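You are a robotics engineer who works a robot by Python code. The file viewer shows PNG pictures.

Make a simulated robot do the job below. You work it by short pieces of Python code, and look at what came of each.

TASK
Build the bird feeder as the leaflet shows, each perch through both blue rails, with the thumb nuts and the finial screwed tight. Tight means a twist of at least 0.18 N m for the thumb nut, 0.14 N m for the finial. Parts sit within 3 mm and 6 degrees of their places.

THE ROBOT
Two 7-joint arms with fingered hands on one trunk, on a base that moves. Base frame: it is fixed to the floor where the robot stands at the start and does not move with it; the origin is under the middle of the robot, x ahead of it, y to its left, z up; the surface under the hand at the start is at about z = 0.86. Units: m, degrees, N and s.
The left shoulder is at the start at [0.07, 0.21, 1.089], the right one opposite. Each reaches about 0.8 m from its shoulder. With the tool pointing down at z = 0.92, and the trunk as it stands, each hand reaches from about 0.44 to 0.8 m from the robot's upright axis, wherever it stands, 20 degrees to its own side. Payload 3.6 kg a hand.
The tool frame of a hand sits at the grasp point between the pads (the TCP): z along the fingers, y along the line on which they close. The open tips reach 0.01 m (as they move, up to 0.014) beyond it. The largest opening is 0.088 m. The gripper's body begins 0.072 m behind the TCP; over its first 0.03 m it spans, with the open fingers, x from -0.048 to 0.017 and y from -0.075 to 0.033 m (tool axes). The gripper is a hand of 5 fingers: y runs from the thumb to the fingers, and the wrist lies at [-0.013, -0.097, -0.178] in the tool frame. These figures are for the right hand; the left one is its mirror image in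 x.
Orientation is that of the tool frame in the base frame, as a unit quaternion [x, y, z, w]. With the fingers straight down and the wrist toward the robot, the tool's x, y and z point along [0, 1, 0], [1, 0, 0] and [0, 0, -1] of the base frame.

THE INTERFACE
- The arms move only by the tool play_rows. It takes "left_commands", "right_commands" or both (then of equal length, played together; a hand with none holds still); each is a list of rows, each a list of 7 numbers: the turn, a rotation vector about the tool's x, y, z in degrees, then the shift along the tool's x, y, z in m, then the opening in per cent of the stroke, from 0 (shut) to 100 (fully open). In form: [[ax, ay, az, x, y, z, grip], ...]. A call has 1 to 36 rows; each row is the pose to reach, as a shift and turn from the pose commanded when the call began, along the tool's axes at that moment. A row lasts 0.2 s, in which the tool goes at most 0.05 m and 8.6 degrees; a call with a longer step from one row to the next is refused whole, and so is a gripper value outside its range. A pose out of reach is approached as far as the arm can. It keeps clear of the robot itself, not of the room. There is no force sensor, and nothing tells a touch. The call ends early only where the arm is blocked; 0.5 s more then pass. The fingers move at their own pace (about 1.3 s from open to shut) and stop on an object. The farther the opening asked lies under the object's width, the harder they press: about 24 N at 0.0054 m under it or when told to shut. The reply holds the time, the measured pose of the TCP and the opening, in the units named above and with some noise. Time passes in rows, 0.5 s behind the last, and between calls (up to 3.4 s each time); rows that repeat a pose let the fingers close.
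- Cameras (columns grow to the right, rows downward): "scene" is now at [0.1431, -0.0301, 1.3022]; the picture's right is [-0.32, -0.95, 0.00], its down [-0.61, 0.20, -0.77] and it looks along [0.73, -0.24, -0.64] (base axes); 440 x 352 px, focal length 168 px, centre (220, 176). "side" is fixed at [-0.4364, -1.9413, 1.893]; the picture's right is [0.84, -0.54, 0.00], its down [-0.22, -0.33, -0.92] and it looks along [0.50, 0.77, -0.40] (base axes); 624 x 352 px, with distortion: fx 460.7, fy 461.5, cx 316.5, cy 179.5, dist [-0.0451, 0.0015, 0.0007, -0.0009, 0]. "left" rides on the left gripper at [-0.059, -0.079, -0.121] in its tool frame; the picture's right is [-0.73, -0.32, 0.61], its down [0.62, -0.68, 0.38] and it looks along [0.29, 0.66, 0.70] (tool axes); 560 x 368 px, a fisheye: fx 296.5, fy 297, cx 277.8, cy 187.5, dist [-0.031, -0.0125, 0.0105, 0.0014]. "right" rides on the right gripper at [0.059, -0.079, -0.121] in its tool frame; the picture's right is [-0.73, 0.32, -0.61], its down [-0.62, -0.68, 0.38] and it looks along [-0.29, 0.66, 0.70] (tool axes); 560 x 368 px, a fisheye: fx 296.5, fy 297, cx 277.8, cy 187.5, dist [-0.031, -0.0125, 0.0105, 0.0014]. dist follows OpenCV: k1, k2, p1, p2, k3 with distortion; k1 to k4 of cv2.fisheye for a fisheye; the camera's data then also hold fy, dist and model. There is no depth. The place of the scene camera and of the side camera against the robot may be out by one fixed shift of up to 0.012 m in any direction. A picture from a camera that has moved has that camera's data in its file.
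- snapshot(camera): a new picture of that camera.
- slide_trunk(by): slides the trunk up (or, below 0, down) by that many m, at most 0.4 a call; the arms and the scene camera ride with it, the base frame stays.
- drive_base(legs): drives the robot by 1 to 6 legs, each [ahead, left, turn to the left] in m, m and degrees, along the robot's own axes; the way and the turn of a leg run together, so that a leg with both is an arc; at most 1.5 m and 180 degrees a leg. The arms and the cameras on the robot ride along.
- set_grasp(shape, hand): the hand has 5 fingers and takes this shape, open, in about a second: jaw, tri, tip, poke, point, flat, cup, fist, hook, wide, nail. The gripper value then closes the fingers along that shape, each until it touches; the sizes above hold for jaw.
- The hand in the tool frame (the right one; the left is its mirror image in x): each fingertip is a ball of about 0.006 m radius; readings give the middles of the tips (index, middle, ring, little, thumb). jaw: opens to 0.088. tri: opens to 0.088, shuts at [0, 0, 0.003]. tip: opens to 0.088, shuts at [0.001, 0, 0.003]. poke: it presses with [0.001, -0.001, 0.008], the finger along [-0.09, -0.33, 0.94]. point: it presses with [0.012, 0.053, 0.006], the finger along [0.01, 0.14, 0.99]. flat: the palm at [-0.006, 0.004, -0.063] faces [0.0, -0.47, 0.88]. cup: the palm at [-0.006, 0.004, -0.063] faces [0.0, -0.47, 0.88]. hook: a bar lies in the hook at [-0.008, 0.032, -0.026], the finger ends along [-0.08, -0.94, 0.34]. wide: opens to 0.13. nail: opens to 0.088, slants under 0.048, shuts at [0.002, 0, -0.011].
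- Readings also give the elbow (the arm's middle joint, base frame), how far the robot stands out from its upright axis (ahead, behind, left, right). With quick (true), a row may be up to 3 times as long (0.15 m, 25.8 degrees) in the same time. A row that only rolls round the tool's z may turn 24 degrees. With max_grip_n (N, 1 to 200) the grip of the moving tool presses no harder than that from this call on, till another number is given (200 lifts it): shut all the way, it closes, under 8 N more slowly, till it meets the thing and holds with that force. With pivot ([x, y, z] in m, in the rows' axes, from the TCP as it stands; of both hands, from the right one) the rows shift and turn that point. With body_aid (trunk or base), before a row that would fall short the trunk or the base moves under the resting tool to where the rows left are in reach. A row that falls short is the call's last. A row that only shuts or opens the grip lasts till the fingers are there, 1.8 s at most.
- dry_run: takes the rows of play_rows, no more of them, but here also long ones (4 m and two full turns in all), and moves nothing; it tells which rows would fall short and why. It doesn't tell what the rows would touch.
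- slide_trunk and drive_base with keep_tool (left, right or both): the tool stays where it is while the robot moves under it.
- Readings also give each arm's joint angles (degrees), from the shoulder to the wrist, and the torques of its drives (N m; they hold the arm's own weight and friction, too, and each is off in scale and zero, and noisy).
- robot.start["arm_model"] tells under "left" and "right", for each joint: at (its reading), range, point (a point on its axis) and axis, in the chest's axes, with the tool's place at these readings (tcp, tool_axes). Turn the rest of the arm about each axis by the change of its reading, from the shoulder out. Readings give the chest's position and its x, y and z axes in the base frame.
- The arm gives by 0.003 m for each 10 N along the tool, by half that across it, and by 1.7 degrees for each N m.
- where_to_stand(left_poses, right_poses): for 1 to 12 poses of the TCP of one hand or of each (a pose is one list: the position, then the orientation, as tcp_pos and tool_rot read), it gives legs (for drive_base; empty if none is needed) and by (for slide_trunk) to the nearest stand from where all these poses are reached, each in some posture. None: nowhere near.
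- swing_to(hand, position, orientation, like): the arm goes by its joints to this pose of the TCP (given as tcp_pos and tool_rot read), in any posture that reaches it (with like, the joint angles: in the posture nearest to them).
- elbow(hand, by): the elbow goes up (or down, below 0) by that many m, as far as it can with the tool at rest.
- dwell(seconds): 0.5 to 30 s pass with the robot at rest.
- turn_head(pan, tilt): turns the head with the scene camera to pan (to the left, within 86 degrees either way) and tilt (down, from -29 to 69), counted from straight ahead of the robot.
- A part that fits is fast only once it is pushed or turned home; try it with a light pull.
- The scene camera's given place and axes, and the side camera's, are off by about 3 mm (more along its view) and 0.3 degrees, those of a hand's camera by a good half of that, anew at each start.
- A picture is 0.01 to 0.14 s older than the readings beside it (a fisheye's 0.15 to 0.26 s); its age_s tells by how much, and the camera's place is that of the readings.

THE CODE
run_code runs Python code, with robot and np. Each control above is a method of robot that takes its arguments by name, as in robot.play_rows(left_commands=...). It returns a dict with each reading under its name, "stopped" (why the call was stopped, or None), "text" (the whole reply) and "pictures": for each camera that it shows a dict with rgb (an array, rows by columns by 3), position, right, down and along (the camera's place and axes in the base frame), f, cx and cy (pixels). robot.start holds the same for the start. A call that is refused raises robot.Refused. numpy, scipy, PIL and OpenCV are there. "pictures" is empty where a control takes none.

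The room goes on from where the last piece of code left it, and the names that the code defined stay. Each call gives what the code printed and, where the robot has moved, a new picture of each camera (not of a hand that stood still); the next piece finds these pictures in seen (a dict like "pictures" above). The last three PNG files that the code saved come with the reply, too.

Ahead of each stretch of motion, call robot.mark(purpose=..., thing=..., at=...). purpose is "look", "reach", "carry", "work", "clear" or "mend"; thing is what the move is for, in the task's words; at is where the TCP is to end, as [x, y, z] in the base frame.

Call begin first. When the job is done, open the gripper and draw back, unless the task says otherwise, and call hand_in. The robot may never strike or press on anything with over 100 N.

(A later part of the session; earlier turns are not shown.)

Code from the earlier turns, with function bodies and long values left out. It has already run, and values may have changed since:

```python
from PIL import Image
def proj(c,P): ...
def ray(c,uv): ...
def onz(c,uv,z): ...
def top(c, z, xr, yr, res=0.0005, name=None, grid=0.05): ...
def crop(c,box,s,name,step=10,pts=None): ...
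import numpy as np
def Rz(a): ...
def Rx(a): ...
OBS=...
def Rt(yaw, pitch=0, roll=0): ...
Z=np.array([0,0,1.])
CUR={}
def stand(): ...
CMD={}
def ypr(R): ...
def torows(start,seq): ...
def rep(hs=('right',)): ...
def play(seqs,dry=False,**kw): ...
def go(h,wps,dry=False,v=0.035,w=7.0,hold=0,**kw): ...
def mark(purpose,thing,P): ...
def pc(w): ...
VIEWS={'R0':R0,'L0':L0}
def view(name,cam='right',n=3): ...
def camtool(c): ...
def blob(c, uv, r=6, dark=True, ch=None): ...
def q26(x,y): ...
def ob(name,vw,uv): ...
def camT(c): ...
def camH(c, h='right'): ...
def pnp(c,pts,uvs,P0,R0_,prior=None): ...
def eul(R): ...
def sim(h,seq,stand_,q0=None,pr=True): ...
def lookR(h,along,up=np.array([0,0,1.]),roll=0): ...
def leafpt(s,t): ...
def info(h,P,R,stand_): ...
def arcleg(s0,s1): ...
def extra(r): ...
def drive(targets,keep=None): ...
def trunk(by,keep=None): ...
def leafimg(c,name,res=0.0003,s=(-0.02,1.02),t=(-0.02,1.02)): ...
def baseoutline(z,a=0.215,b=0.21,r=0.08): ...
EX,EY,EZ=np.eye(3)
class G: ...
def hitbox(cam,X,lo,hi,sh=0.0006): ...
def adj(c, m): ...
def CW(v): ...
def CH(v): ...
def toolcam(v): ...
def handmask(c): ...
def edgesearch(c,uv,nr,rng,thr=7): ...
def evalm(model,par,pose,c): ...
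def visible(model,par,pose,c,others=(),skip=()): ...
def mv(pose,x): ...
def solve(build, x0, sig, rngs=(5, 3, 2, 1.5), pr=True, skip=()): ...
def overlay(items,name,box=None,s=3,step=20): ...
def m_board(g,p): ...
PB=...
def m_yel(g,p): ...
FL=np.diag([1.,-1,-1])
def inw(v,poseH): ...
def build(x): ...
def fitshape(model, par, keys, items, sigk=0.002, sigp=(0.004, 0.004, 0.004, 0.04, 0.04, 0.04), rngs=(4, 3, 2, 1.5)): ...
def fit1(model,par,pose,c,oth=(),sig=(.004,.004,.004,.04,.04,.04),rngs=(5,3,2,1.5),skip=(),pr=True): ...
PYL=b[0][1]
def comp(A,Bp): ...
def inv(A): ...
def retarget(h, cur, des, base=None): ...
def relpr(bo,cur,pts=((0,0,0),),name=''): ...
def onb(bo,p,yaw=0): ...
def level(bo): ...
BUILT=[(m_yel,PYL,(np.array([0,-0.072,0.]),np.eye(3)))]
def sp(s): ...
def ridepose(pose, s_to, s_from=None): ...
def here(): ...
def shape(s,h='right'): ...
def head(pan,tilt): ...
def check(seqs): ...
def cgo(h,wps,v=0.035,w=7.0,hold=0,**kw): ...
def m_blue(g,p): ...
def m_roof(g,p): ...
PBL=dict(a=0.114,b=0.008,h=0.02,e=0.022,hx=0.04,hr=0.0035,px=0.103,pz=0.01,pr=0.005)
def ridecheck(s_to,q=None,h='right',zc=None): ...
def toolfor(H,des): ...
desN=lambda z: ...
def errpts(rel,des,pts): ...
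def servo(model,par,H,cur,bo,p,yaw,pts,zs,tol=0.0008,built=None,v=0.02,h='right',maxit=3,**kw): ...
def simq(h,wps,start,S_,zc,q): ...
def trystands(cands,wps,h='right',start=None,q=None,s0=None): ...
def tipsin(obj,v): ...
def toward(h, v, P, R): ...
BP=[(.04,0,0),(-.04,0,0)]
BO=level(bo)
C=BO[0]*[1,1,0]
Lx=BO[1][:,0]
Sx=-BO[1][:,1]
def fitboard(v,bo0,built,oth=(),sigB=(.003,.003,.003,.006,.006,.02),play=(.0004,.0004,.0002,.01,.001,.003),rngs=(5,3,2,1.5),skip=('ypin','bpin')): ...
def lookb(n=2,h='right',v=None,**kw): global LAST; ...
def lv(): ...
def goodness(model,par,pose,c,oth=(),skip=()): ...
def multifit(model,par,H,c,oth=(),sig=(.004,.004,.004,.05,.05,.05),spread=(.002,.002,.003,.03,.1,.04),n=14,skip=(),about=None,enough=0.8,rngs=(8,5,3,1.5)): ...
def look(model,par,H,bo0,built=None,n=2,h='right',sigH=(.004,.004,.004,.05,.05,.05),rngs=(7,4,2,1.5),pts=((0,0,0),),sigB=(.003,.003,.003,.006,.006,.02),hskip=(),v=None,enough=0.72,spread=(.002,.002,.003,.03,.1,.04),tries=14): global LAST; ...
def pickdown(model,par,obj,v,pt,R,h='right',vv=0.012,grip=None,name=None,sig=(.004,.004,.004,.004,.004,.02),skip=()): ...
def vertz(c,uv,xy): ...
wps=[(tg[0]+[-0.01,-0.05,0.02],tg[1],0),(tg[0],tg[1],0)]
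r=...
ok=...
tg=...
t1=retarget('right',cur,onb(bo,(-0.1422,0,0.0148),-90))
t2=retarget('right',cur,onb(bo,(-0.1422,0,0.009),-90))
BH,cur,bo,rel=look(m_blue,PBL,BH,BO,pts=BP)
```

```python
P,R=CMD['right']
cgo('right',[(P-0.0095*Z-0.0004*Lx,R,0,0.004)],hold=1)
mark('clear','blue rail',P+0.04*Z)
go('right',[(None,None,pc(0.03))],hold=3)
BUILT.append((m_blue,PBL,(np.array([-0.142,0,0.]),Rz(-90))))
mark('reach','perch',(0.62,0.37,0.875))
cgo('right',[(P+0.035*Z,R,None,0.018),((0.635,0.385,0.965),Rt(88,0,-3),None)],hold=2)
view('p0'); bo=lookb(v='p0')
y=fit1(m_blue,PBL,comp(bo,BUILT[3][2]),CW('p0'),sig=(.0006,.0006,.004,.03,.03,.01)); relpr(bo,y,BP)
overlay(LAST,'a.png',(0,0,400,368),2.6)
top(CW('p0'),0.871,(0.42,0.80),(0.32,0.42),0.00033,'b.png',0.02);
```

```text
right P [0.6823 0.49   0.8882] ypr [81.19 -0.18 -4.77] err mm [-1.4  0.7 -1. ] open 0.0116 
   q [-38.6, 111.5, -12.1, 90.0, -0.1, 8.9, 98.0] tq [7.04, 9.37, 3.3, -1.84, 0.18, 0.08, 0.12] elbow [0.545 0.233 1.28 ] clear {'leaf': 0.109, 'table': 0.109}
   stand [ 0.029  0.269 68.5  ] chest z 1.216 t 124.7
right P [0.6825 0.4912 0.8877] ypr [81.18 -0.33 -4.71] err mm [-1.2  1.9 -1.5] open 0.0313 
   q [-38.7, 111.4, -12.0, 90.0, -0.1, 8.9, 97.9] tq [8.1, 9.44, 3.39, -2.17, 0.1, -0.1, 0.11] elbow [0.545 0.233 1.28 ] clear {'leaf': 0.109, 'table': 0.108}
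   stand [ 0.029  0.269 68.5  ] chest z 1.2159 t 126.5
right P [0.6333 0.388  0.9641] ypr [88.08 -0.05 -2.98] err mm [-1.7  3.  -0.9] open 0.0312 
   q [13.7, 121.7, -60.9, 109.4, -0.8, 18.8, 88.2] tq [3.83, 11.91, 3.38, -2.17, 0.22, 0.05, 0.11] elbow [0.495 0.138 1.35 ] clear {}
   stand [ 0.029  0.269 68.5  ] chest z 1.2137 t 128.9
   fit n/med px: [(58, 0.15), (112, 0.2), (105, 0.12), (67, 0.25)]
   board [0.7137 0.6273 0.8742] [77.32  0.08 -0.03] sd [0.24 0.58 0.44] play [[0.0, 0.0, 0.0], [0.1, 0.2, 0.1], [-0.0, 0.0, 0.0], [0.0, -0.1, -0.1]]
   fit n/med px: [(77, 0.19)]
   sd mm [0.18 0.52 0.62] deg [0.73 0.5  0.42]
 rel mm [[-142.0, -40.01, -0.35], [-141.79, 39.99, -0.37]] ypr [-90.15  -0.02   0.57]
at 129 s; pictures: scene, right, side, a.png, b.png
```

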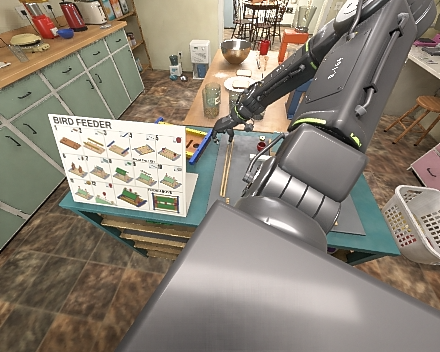

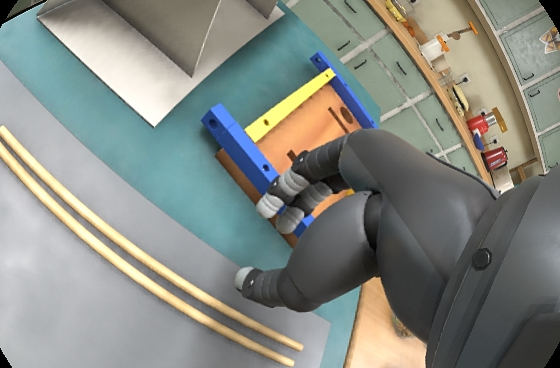

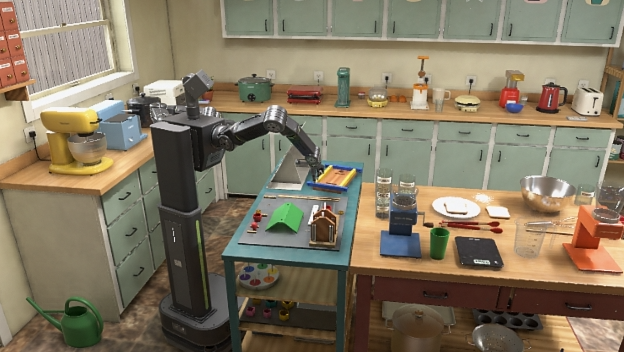

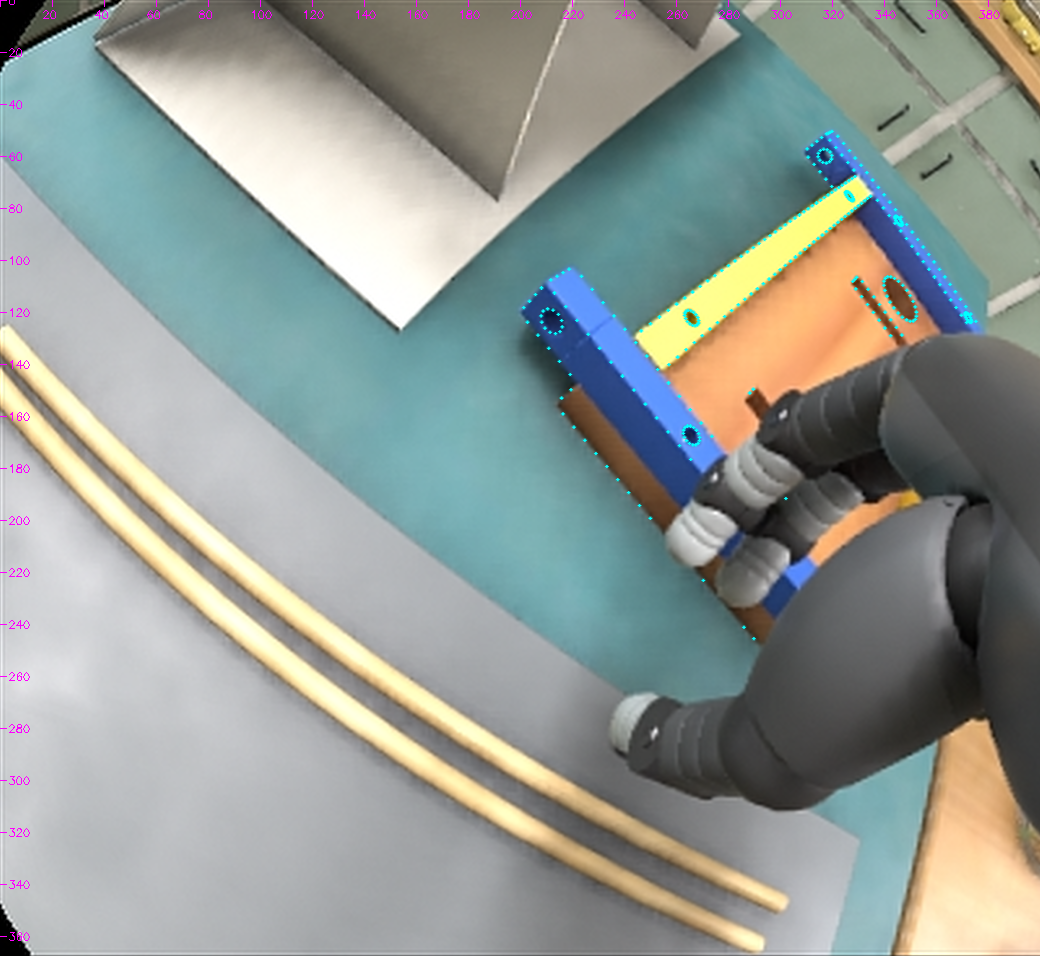

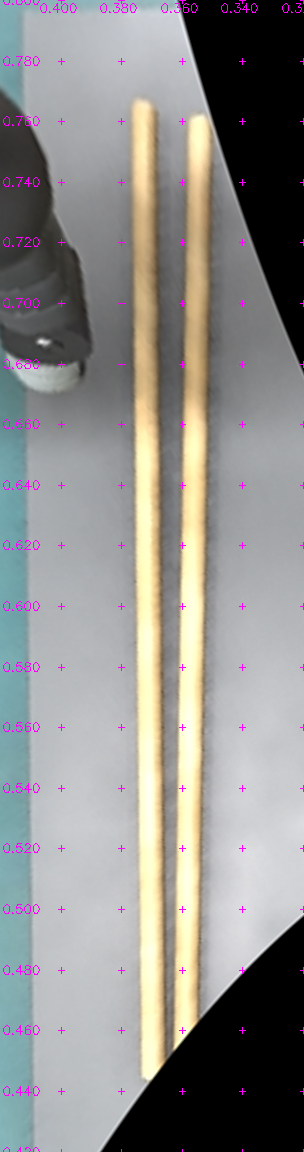

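```python
src='''
def m_rod(g,p):
    a,r=p['a'],p['r']; g.cur='side'; g.sil((-a+0.002,0,0),(a-0.002,0,0),r,60)
    for sx in(-1,1):
        g.cur='end'
        c=np.array([sx*a,0,0.]); t=(np.arange(12)*2*np.pi/12)[:,None]; rad=np.cos(t)*EY+np.sin(t)*EZ; X=c+p['re']*rad; d=g.cam-X; d/=np.linalg.norm(d,axis=1,keepdims=True)
        face=d[:,0]*sx>0; side=(d*rad).sum(1)
        g.add(X,np.cross(EX,rad),np.where(face,side<-0.15,side>0.15))
'''
exec(src); open('/workdir/lib12.py','w').write(src)
PR=dict(a=0.162,r=0.004,re=0.0037)
R1=(np.array([0.6055,0.371,0.871]),Rz(0.5)); R2=(np.array([0.600,0.357,0.871]),Rz(-0.8))
sg=(.004,.003,.002,1e-5,.002,.02)
b=fitshape(m_rod,PR,['a','r','re'],[(R1,CW('p0'),[]),(R2,CW('p0'),[]),((np.array([0.607,0.3735,0.871]),Rz(0.9)),CW('R0'),[]),((np.array([0.602,0.347,0.871]),Rz(0.6)),CW('R0'),[])],sigk=0.0015,sigp=sg,rngs=(3,2,1.5))
for it in b: print(it[2][0].round(4),eul(it[2][1]).round(2))
R1,R2=b[0][2],b[1][2]
Image.fromarray(np.hstack([overlay(b[:2],None,(270,330,310,368),12,0),overlay(b[:2],None,(0,115,40,153),12,0),crop(VIEWS['y1b'],(60,0,120,38),12,None,0)])).save('a.png')
```

```text
fit n/med px: [(125, 0.11), (113, 0.15), (130, 0.2), (130, 0.17)]
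{'a': (160.4, 0.66), 'r': (3.39, 0.03), 're': (2.51, 0.48)}
[0.6038 0.3711 0.8716] [0.59 0.01 0.  ]
[0.5982 0.3566 0.8722] [-0.88  0.01 -0.  ]
[0.6042 0.3737 0.8692] [0.67 0.01 0.  ]
[0.5991 0.3467 0.8693] [0.61 0.01 0.  ]
at 129 s; pictures: a.png
```

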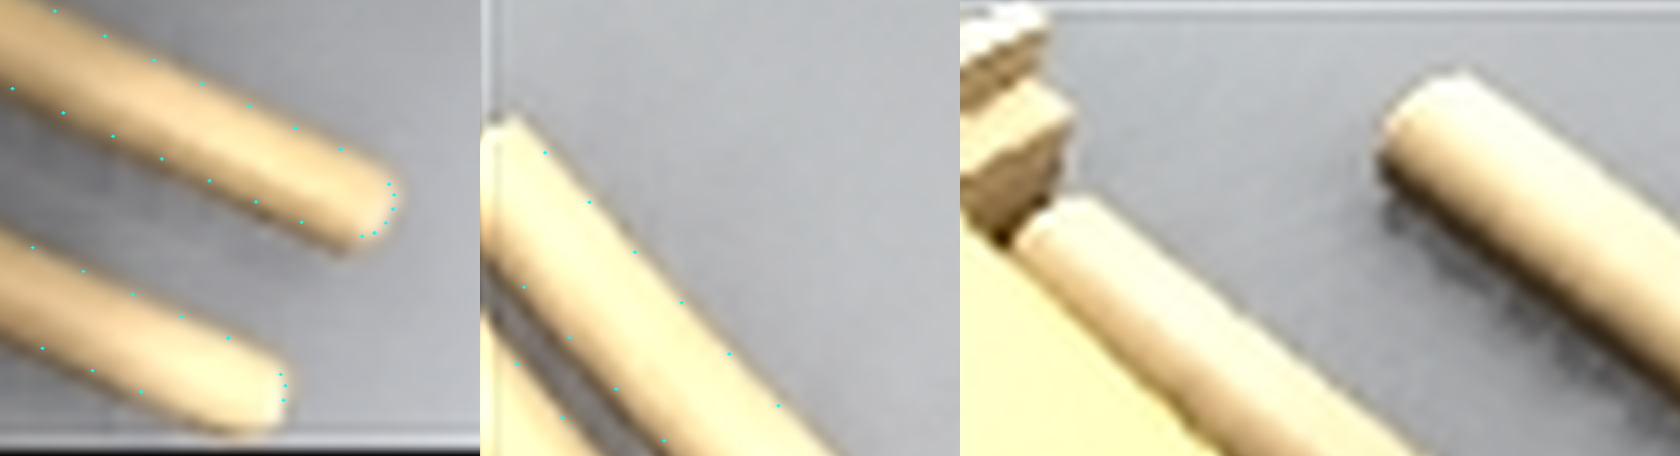

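```python
PR=dict(a=0.1615,r=0.0036,re=0.003)
tg=toward('right','p0',(0.637,0.382,0.895),Rt(90.5,0,0))
cgo('right',[(tg[0],tg[1],pc(0.024))],v=0.025,hold=2)
view('p1',n=2); sg=(.003,.003,.0015,1e-5,.002,.01)
def rods(v,Ra,Rb,rngs=(4,3,2,1.5)):
    def build(x):
        return [(m_rod,PR,mv((Ra[0]+x[12:15],Ra[1]),x[:6]),CW(v),[]),(m_rod,PR,mv((Rb[0]+x[12:15],Rb[1]),x[6:12]),CW(v),[])]
    s1=[.0003,.001,1e-5,1e-5,1e-4,.005]
    x,sd=solve(build,np.zeros(15),s1+s1+[.003,.003,.002],rngs); b=build(x); print([ (i[2][0].round(4),eul(i[2][1]).round(2)) for i in b],(sd[12:]*1000).round(2)); return b
R2=(np.array([R2[0][0],R2[0][1],R1[0][2]]),R2[1])
b=rods('p1',R1,R2); R1,R2=b[0][2],b[1][2]
tipsin((R1[0],Rz(eul(R1[1])[0])),'p1'); tipsin((R2[0],Rz(eul(R2[1])[0])),'p1')
overlay(b,'a.png',(0,0,400,368),2.4);
```

```text
right P [0.6348 0.3791 0.8946] ypr [90.19 -0.11 -0.04] err mm [-1.9  0.5 -2.1] open 0.0243 
   q [14.5, 110.3, -65.7, 101.3, -1.4, 20.6, 82.0] tq [3.14, 12.47, 4.04, -1.06, 0.16, 0.03, 0.21] elbow [0.516 0.138 1.295] clear {'panes': 0.112, 'table': 0.116}
   stand [ 0.029  0.269 68.5  ] chest z 1.2138 t 130.4
   fit n/med px: [(105, 0.08), (115, 0.15)]
[(array([0.604 , 0.3718, 0.869 ]), array([0.62, 0.01, 0.  ])), (array([0.5986, 0.3572, 0.869 ]), array([-0.83,  0.01, -0.  ]))] [0.37 0.7  0.24]
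tips in part frame [[24.4, 25.8, 22.6], [39.1, 26.3, 22.4], [32.0, -11.4, 23.6]] tcp [31.7  8.1 26.2]
tips in part frame [[28.9, 41.1, 22.6], [43.6, 42.0, 22.4], [37.5, 4.2, 23.6]] tcp [36.7 23.6 26.2]
at 130 s; pictures: scene, right, side, a.png
```

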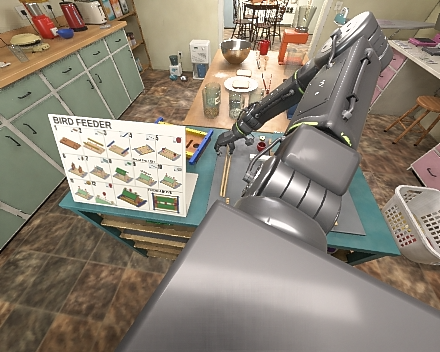

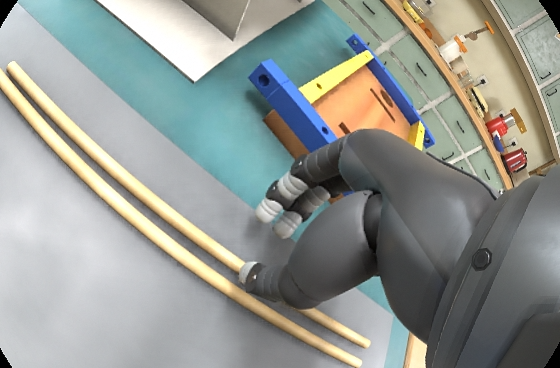

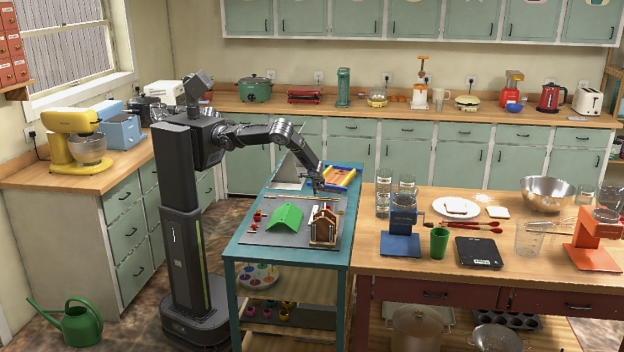

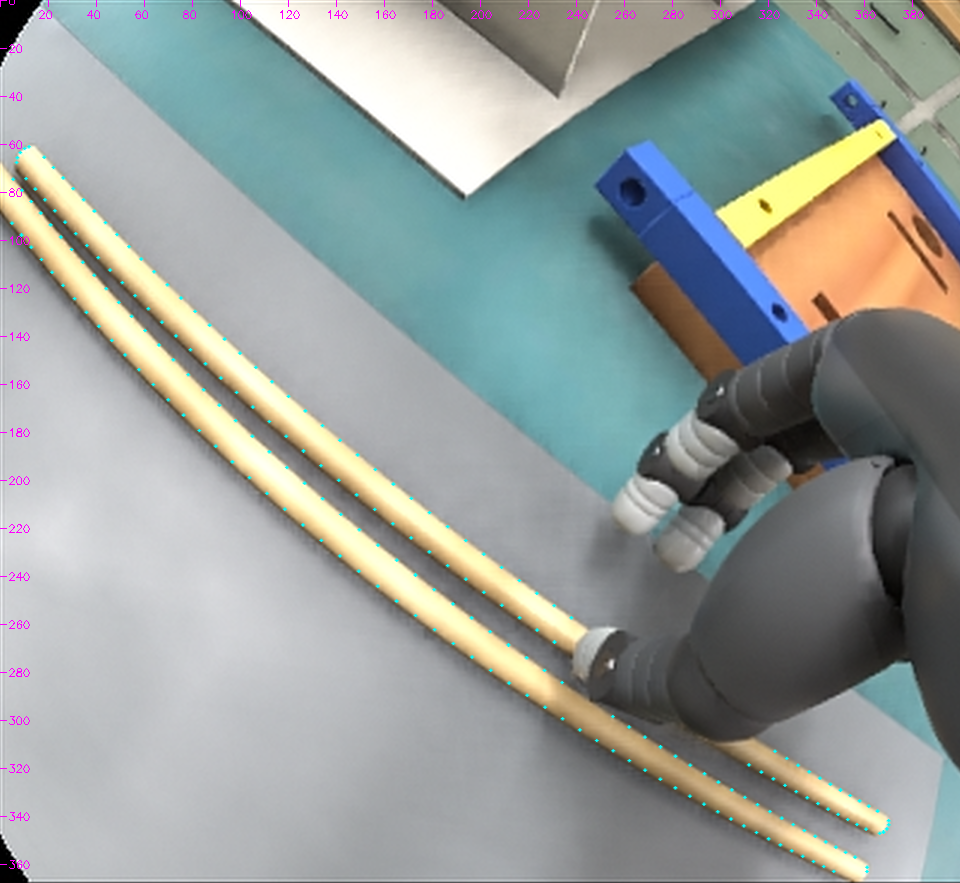

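```python
bo=lookb(v='p1'); bo0=lookb(v='p0')
# mat height against the board, from views that show a rail on the mat and the board
for v,m,p,po in [('y1a',m_yel,PYL,(np.array([0.6416,0.2992,0.867]),Rz(-2.3))),('y1a',m_blue,PBL,(np.array([0.494,0.2265,0.867]),Rz(0))),('R0',m_blue,PBL,(np.array([0.494,0.2265,0.867]),Rz(0)))]:
    b_=fit1(m_board,PB,BO,CW(v),sig=(.003,.003,.003,.0005,.0005,.01),skip=('ypin','bpin'),pr=False); y=fit1(m,p,po,CW(v),sig=(.003,.003,.003,.0005,.0005,.01),pr=False,rngs=(3,2,1.5)); print(v,b_[0][2].round(4),y[0][2].round(4))
for z in (0.869,0.870,0.871,0.872):
    e=onz(CW('p1'),[(9.3,62),(370,344.8)],z); print(z,e.round(4),np.linalg.norm(e[0]-e[1]).round(4))
crop(VIEWS['p1'],(0,50,30,80),16,'a.png',5); crop(VIEWS['p1'],(348,330,378,368),16,'b.png',5);
```

```text
fit n/med px: [(63, 0.2), (45, 0.18), (112, 0.23), (140, 0.23), (66, 0.21)]
   board [0.7122 0.6269 0.8741] [77.43  0.1   0.1 ] sd [0.22 0.57 0.27] play [[0.0, 0.1, -0.0], [0.0, 0.2, 0.1], [-0.1, 0.1, 0.0], [-0.1, -0.1, -0.1]]
   fit n/med px: [(58, 0.15), (112, 0.2), (105, 0.12), (67, 0.25)]
   board [0.7137 0.6273 0.8742] [77.32  0.08 -0.03] sd [0.24 0.58 0.44] play [[0.0, 0.0, 0.0], [0.1, 0.2, 0.1], [-0.0, 0.0, 0.0], [0.0, -0.1, -0.1]]
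y1a 0.8773 0.8679
y1a 0.8773 0.8673
R0 0.8745 0.8658
0.869 [[0.4395 0.3709 0.869 ]
 [0.7698 0.3739 0.869 ]] 0.3303
0.87 [[0.4404 0.3705 0.87  ]
 [0.7685 0.3734 0.87  ]] 0.328
0.871 [[0.4414 0.37   0.871 ]
 [0.7672 0.3729 0.871 ]] 0.3258
0.872 [[0.4423 0.3695 0.872 ]
 [0.7659 0.3724 0.872 ]] 0.3235
at 130 s; pictures: a.png, b.png
```

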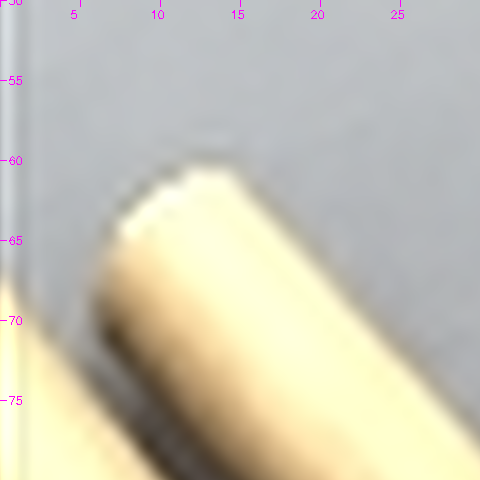

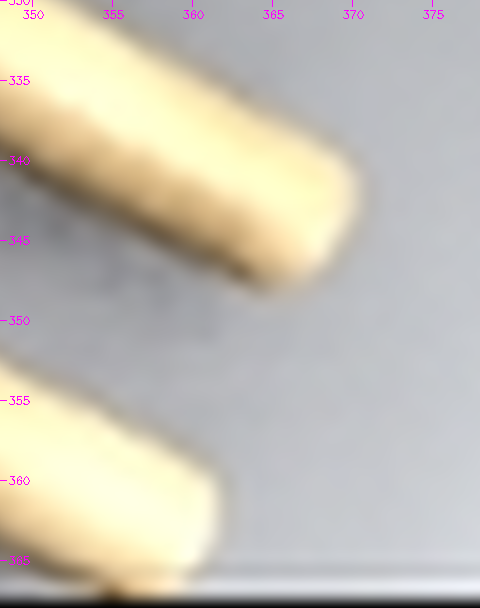

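```python
PR['a']=0.162
P,R=CMD['right']
cgo('right',[(P+[0,0.0034,-0.016],R,None,0.008),(None,None,None),(P+[0,-0.0075,-0.0165],R,None,0.004),(P+[0,-0.007,-0.0205],R,None,0.003)],hold=2)
view('p2',n=2); print(CUR['right_fingertips'])
bo=lookb(v='p2')
top(CW('p2'),bo[0][2]-0.0054,(0.42,0.80),(0.30,0.40),0.0004,'b.png',0.02)
crop(VIEWS['p2'],(150,170,400,368),4,'a.png',20);
```

```text
right P [0.6344 0.3719 0.8781] ypr [90.19 -0.07 -0.15] err mm [-2.3  0.3  1.9] open 0.0251 
   q [16.8, 108.0, -69.5, 99.6, 0.3, 20.3, 78.2] tq [0.83, 9.96, 1.62, -2.08, -0.27, -0.32, 0.11] elbow [0.521 0.135 1.283] clear {'panes': 0.093, 'table': 0.098}
   stand [ 0.029  0.269 68.5  ] chest z 1.2124 t 132.9
[[0.0074, 0.0177, 0.0036], [-0.0073, 0.0183, 0.0038], [-0.0204, -0.0057, -0.0471], [-0.0304, -0.007, -0.0515], [-0.0004, -0.0194, 0.0026]]
   fit n/med px: [(66, 0.17), (51, 0.19), (116, 0.24), (139, 0.26), (68, 0.18)]
   board [0.7133 0.6281 0.8761] [77.4   0.03 -0.05] sd [0.22 0.57 0.23] play [[0.0, 0.1, 0.0], [-0.0, 0.3, 0.1], [-0.0, 0.1, -0.0], [-0.1, -0.0, -0.1]]
at 133 s; pictures: scene, right, side, b.png, a.png
```

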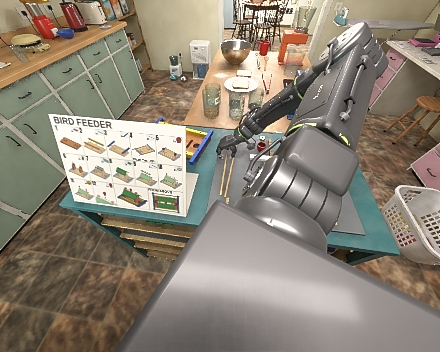

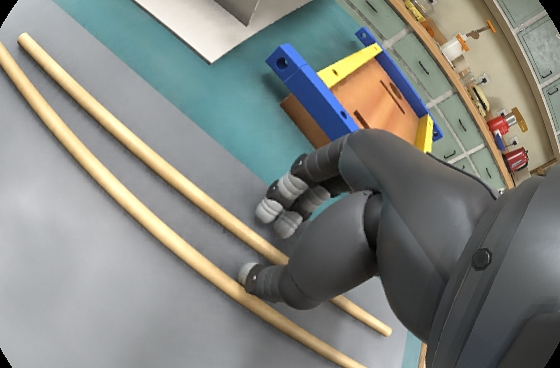

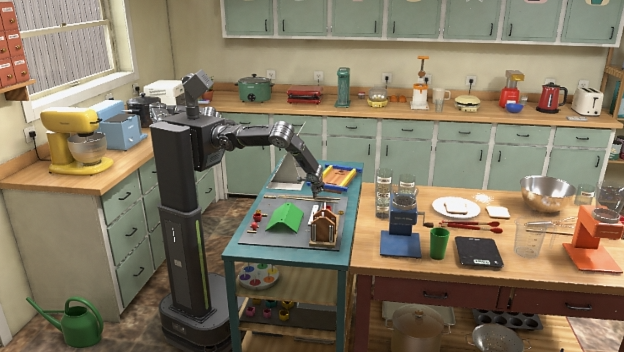

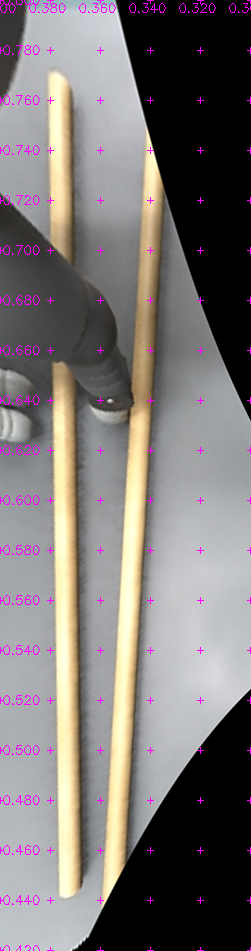

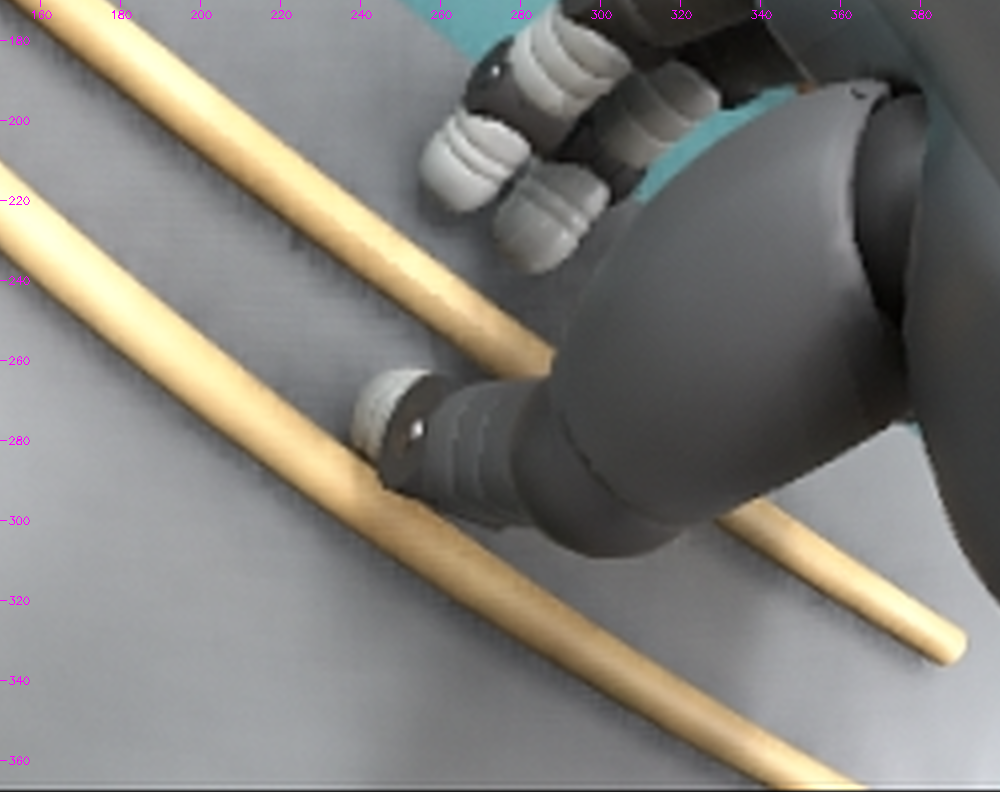

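```python
P,R=CMD['right']
cgo('right',[(P+[0,0.0018,0.0022],R,None)],hold=1)
go('right',[(None,None,0)],max_grip_n=8,hold=1)
view('p3',n=2); print(CUR['right_fingertips'])
bo=lookb(v='p3')
R1=fit1(m_rod,PR,(np.array([0.6045,0.3742,bo[0][2]-0.0054]),Rz(0.6)),CW('p3'),sig=(.003,.003,.0003,1e-5,.001,.03),rngs=(8,5,3,1.5)); print(R1[0],eul(R1[1]))
rel,tp=tipsin(R1,'p3'); RH0=inv(rel)
overlay([(m_rod,PR,R1,CW('p3'),[])],'a.png',(0,0,420,368),2.4);
```

```text
right P [0.635  0.374  0.8796] ypr [90.19 -0.07 -0.15] err mm [-1.7  0.7  1.2] open 0.0214 
   q [16.0, 108.2, -68.5, 99.8, -0.2, 20.1, 79.1] tq [2.81, 9.82, 2.34, -0.93, 0.1, 0.1, 0.01] elbow [0.521 0.133 1.284] clear {'panes': 0.096, 'table': 0.1}
   stand [ 0.029  0.269 68.5  ] chest z 1.2126 t 133.9
right P [0.6347 0.3738 0.8797] ypr [90.34 -0.17 -0.19] err mm [-2.   0.4  1.3] open 0.0002 
   q [16.0, 108.2, -68.5, 99.8, -0.2, 20.1, 79.0] tq [3.23, 9.85, 2.63, -0.87, 0.16, -0.01, 0.09] elbow [0.521 0.136 1.282] clear {'panes': 0.096, 'table': 0.1}
   stand [ 0.029  0.269 68.5  ] chest z 1.2126 t 135.7
[[0.0064, 0.005, 0.0032], [-0.007, 0.0049, 0.0043], [-0.0215, -0.0055, -0.0494], [-0.0305, -0.007, -0.0544], [-0.0006, -0.01, 0.003]]
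   fit n/med px: [(67, 0.15), (59, 0.15), (115, 0.23), (140, 0.21), (68, 0.19)]
   board [0.7135 0.6281 0.8764] [77.3  -0.1   0.03] sd [0.21 0.57 0.23] play [[0.0, 0.0, 0.0], [-0.0, 0.2, 0.1], [-0.1, 0.1, -0.0], [-0.1, -0.0, -0.1]]
   fit n/med px: [(104, 0.12)]
   sd mm [0.48 0.14 0.22] deg [0.   0.06 0.05]
[0.60477631 0.37276616 0.87062193] [0.34796856 0.00770544 0.00006374]
tips in part frame [[24.9, 6.8, 5.3], [38.3, 6.7, 4.2], [31.9, -8.2, 5.5]] tcp [31.3  1.8  8.5]
at 136 s; pictures: scene, right, side, a.png
```

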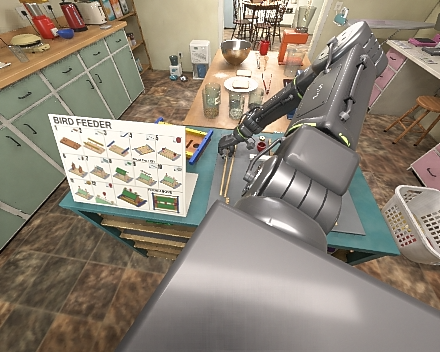

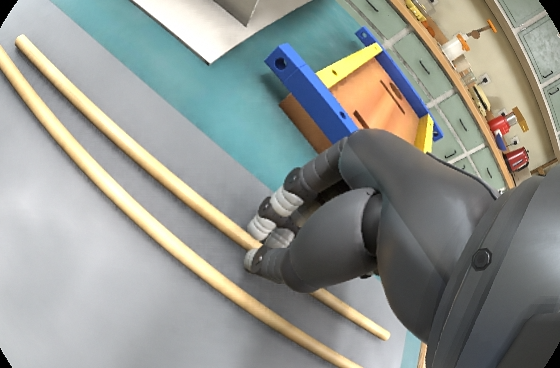

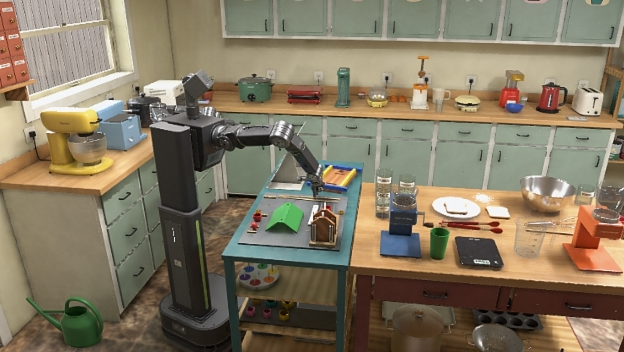

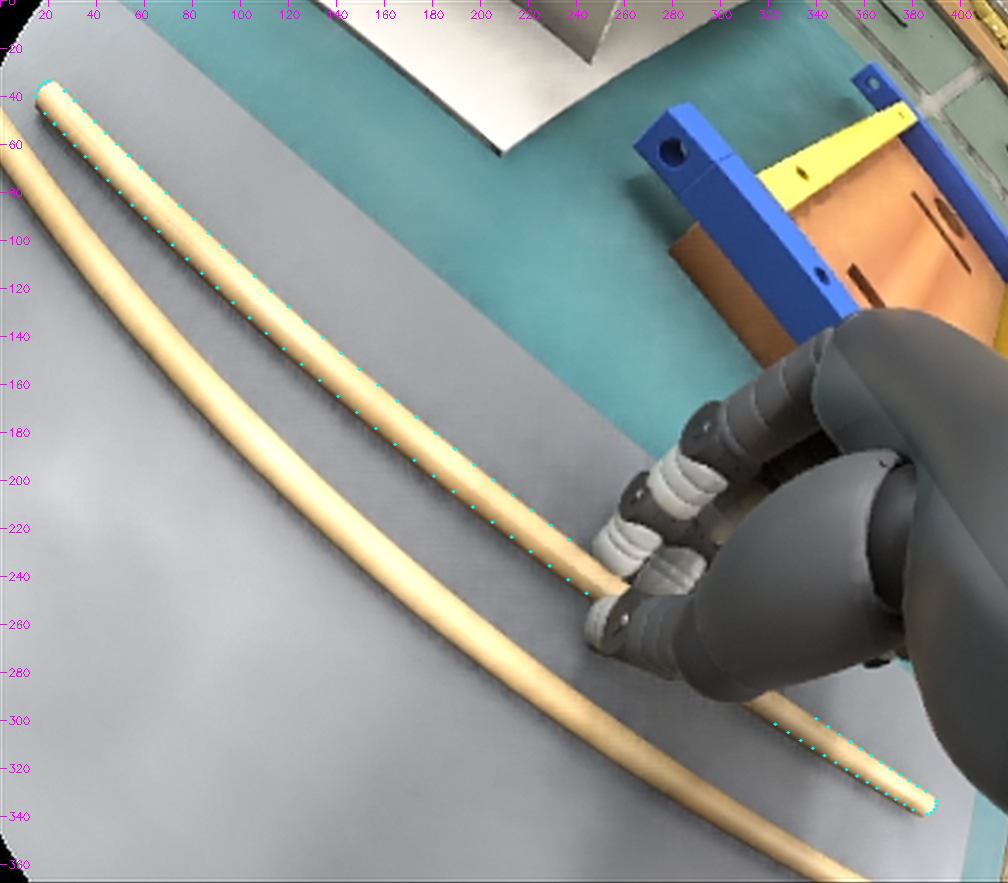

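```python
P,R=CMD['right']
mark('carry','perch',C+0.103*-Sx+0.3*Lx+0.895*Z)
cgo('right',[(P+0.015*Z,R,0,0.005)],hold=2)
view('p4',n=2); print(CUR['right_fingertips'])
RH=fit1(m_rod,PR,RH0,CH('p4'),sig=(.0005,.001,.001,1e-5,.05,.05),rngs=(12,8,5,3,1.5)); print(RH0[0],eul(RH0[1]@FL),RH[0],eul(RH[1]@FL),goodness(m_rod,PR,RH,CH('p4')))
overlay([(m_rod,PR,RH,CH('p4'),[])],'a.png',(0,0,420,368),2.4);
```

```text
right P [0.6365 0.3741 0.8927] ypr [90.34 -0.11 -0.04] err mm [-0.2  0.8 -0.7] open 0.0002 
   q [15.7, 110.3, -67.6, 101.3, -0.1, 20.6, 80.0] tq [3.61, 12.14, 3.54, -1.56, 0.16, 0.18, 0.13] elbow [0.518 0.129 1.291] clear {'panes': 0.106, 'table': 0.112}
   stand [ 0.029  0.269 68.5  ] chest z 1.2127 t 137.4
[[0.007, 0.0043, 0.0028], [-0.0078, 0.0023, 0.0037], [-0.0212, -0.0043, -0.0554], [-0.0305, -0.0051, -0.0588], [0.0004, -0.0028, 0.0013]]
   fit n/med px: [(57, 0.06)]
   sd mm [0.5  0.5  0.86] deg [0.   0.36 0.21]
[ 0.03132378 -0.00178068  0.00846615] [179.94413916  -0.04423861   0.09642852] [ 0.03130519 -0.00114222  0.00801207] [-178.96881664    1.23179142    0.10728981] 0.4818181818181818
at 137 s; pictures: scene, right, side, a.png
```

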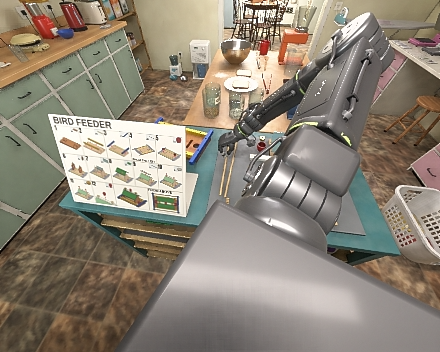

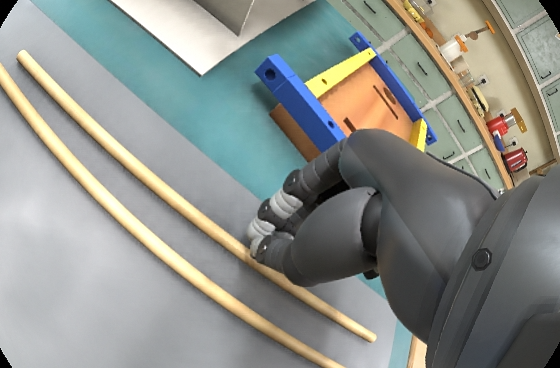

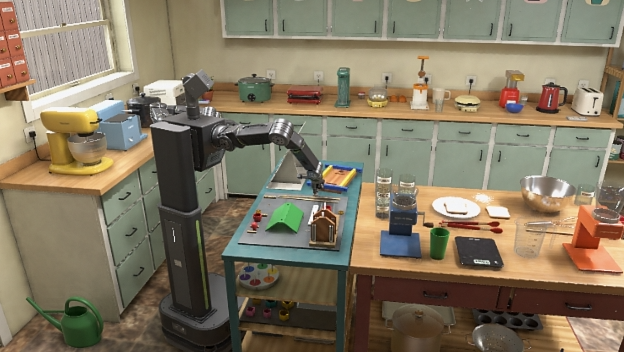

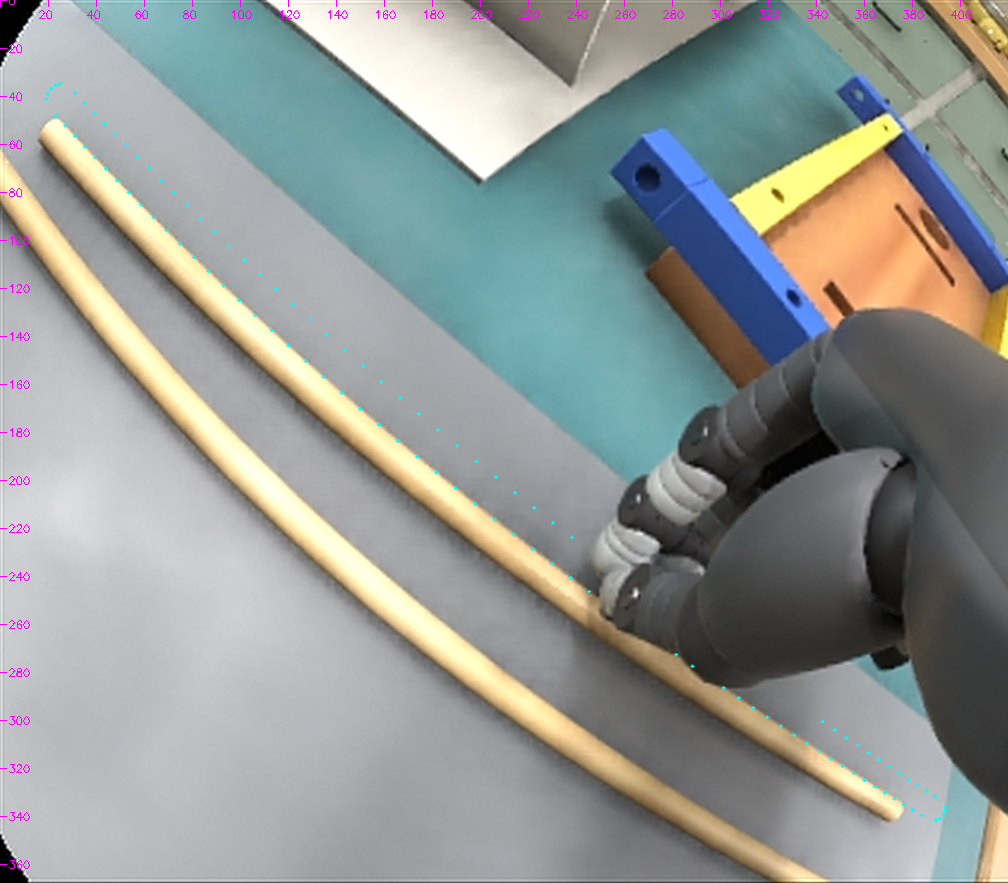

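```python
mark('mend','perch',CMD['right'][0])
shape('nail'); print(CUR['right_fingertips'])
go('right',[(None,None,pc(0.018))],hold=2); print(CUR['right_fingertips'])
view('p5',n=2); bo=lookb(v='p5')
R1=fit1(m_rod,PR,(np.array([0.6048,0.3728,bo[0][2]-0.0054]),Rz(0.4)),CW('p5'),sig=(.003,.003,.0003,1e-5,.001,.03),rngs=(8,5,3,1.5)); print(R1[0],eul(R1[1]),goodness(m_rod,PR,R1,CW('p5')))
rel,tp=tipsin(R1,'p5')
crop(VIEWS['p5'],(200,150,400,330),5,'a.png',20,proj(CH('p5'),VIEWS['p5']['tips']));
```

```text
[[0.0027, 0.0474, 0.0028], [-0.0081, -0.0037, -0.0384], [-0.0203, -0.0056, -0.048], [-0.0309, -0.0058, -0.0561], [0.0005, -0.0459, 0.0024]]
right P [0.6366 0.3742 0.8927] ypr [90.34 -0.11 -0.04] err mm [-0.1  0.9 -0.7] open 0.0179 
   q [15.7, 110.3, -67.6, 101.3, -0.1, 20.6, 80.0] tq [3.29, 12.13, 3.67, -1.31, 0.22, 0.13, 0.1] elbow [0.518 0.129 1.291] clear {'panes': 0.106, 'table': 0.112}
   stand [ 0.029  0.269 68.5  ] chest z 1.2127 t 140.9
[[0.0014, 0.015, -0.0103], [-0.0087, -0.003, -0.0402], [-0.0205, -0.0067, -0.0455], [-0.0308, -0.008, -0.0519], [0.0025, -0.0165, -0.0127]]
   fit n/med px: [(67, 0.17), (50, 0.15), (112, 0.24), (143, 0.28), (68, 0.17)]
   board [0.7129 0.6277 0.876 ] [77.37 -0.08 -0.08] sd [0.21 0.55 0.25] play [[0.0, 0.0, 0.0], [0.0, 0.2, 0.1], [-0.2, 0.2, -0.0], [-0.1, -0.1, -0.1]]
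   fit n/med px: [(109, 0.08)]
   sd mm [0.36 0.12 0.21] deg [0.   0.06 0.04]
[0.60502898 0.3731864  0.870209  ] [0.12761039 0.00715007 0.00003292] 0.9130434782608695
tips in part frame [[29.0, 16.5, 32.2], [39.1, -1.5, 62.1], [28.0, -15.0, 34.6]] tcp [30.5  1.5 21.9]
at 141 s; pictures: scene, right, side, a.png
```

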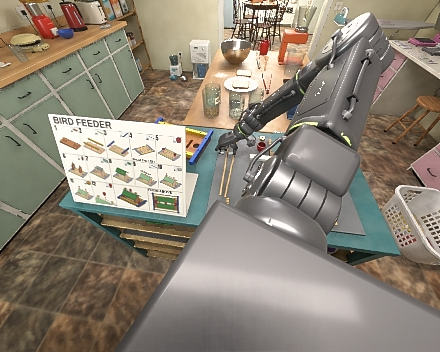

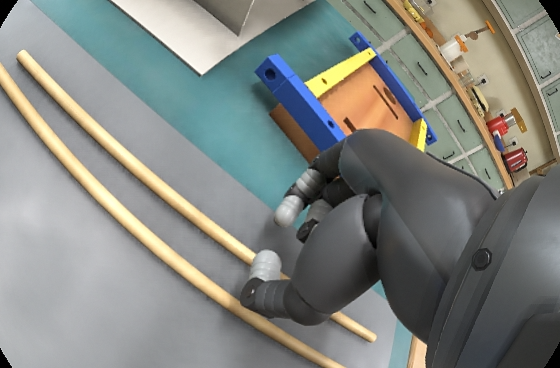

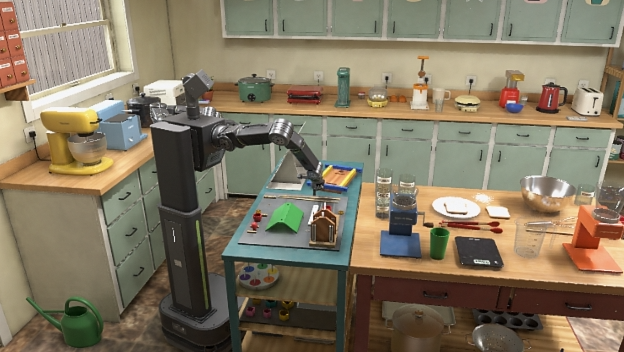

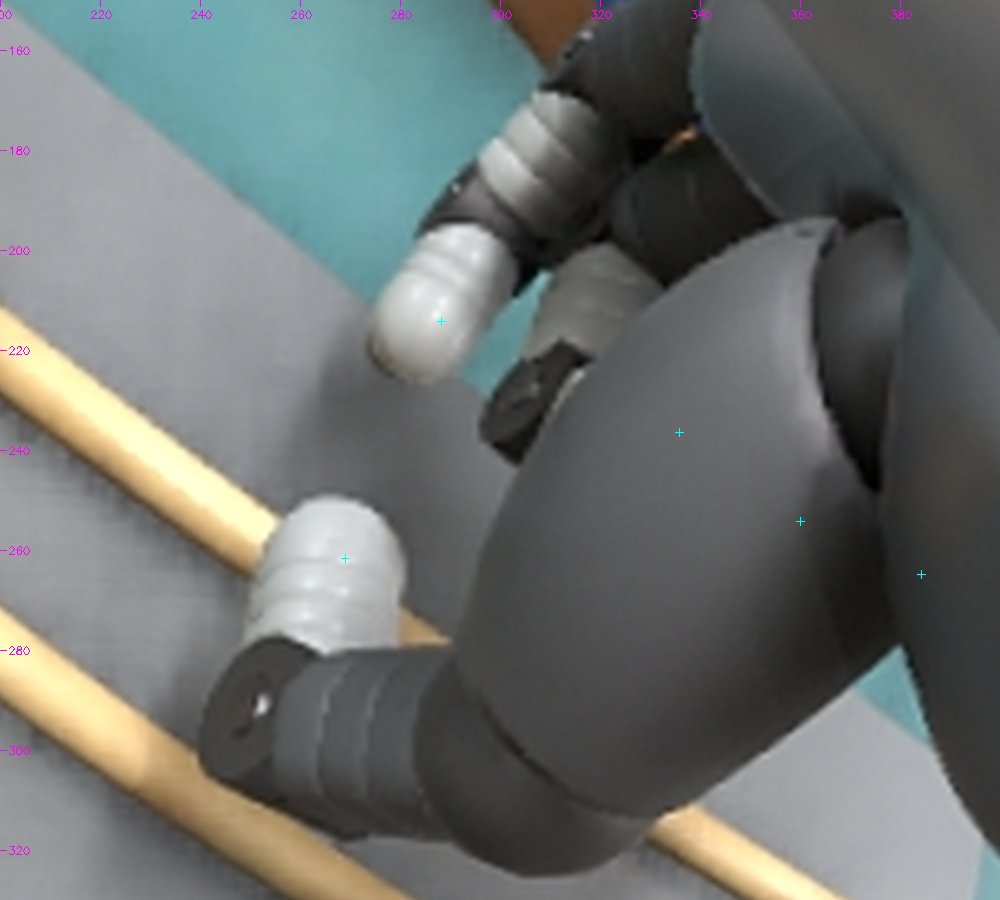

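```python
c=CH('p5')
def onx(c,uv,x):
    d=ray(c,uv); t=(x-c['position'][0])/d[0]; return ((c['position']+t*d)*1000).round(1)
for nm,uv,x in [('thumb IP axis end',(251,291),0.009),('thumb IP',(257,296),0.0025),('thumb tip',(266,262),0.0025),('index tip',(285,215),0.0014),('index DIP end',(291,187),0.008)]: print(nm,onx(c,uv,x))
R2=fit1(m_rod,PR,(np.array([0.598,0.3455,bo[0][2]-0.0054]),Rz(-2.9)),CW('p5'),sig=(.001,.003,.0003,1e-5,.001,.03),rngs=(8,5,3,1.5)); print(R2[0],eul(R2[1])); tipsin(R2,'p5');
```

```text
thumb IP axis end [  9.  -37.  -20.5]
thumb IP [  2.5 -35.1 -14.7]
thumb tip [  2.5 -16.1 -10.1]
index tip [ 1.4 15.7 -7.3]
index DIP end [  8.   27.7 -14.2]
   fit n/med px: [(103, 0.09)]
   sd mm [1.   0.13 0.29] deg [0.   0.06 0.04]
[0.59799728 0.34505924 0.87055876] [-3.30037932  0.00310453 -0.00016813]
tips in part frame [[33.4, 46.6, 31.8], [44.6, 29.3, 61.7], [34.3, 15.1, 34.2]] tcp [35.7 31.8 21.5]
at 141 s; pictures: none, as the robot has not moved
```

```python
P,R=CMD['right']
go('right',[(P+[0,0.014,0],R,pc(0.05),0.005)],hold=2); print(CUR['right_fingertips'])
tp=np.array(CUR['right_fingertips']); zz=max(tp[0,2],tp[4,2]); dn=0.0259-zz-0.009-0.002; print(dn)
cgo('right',[(P+[0,0.014,-dn],R,None,0.007),(P+[0,-0.020,-dn],R,None,0.004),(None,None,None),(P+[0,-0.001,-dn],R,pc(0.018),0.008)],hold=3)
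view('p6',n=2); bo=lookb(v='p6'); print(CUR['right_fingertips'])
R1=fit1(m_rod,PR,(np.array([*R1[0][:2],bo[0][2]-0.0054]),R1[1]),CW('p6'),sig=(.003,.003,.0003,1e-5,.001,.03),rngs=(8,5,3,1.5)); print(R1[0],eul(R1[1]),goodness(m_rod,PR,R1,CW('p6')))
rel,tp=tipsin(R1,'p6')
```

```text
right P [0.6355 0.3891 0.8909] ypr [90.34 -0.11 -0.04] err mm [-1.2  1.7 -2.5] open 0.0503 
   q [11.7, 109.5, -62.6, 100.9, -2.0, 19.7, 83.3] tq [4.34, 11.9, 3.7, -1.57, 0.24, 0.1, 0.11] elbow [0.525 0.145 1.291] clear {'panes': 0.114, 'table': 0.113}
   stand [ 0.029  0.269 68.5  ] chest z 1.2127 t 142.4
[[0.0001, 0.0304, -0.0089], [-0.008, -0.0031, -0.0387], [-0.0205, -0.0067, -0.0455], [-0.0314, -0.0072, -0.0511], [-0.0004, -0.0309, -0.0106]]
0.023799999999999995
right P [0.6359 0.3724 0.8689] ypr [90.34 -0.11 -0.04] err mm [-0.8  0.1 -0.7] open 0.0188 
   q [15.8, 106.8, -69.0, 98.9, 1.4, 19.8, 76.8] tq [4.02, 12.23, 3.58, -1.25, 0.21, 0.15, 0.14] elbow [0.522 0.137 1.276] clear {'panes': 0.088, 'table': 0.09}
   stand [ 0.029  0.269 68.5  ] chest z 1.2127 t 147.1
   fit n/med px: [(70, 0.14), (64, 0.19), (116, 0.25), (139, 0.27), (70, 0.19)]
   board [0.7119 0.6281 0.8759] [77.37 -0.02  0.13] sd [0.21 0.56 0.21] play [[0.1, 0.2, 0.0], [0.0, 0.2, 0.1], [-0.0, 0.1, -0.0], [-0.0, -0.0, -0.1]]
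[[0.0019, 0.0154, -0.0117], [-0.008, -0.003, -0.0406], [-0.0209, -0.0068, -0.0467], [-0.0299, -0.007, -0.0516], [0.0021, -0.016, -0.0112]]
   fit n/med px: [(101, 0.12)]
   sd mm [0.39 0.14 0.21] deg [0.   0.06 0.05]
[0.60409998 0.3745449  0.87020282] [0.06095889 0.01260835 0.0000419 ] 0.9805825242718447
tips in part frame [[29.3, 16.1, 10.1], [39.4, -2.2, 39.0], [29.3, -15.3, 9.7]] tcp [31.3  0.7 -1.5]
at 147 s; pictures: scene, right, side
```

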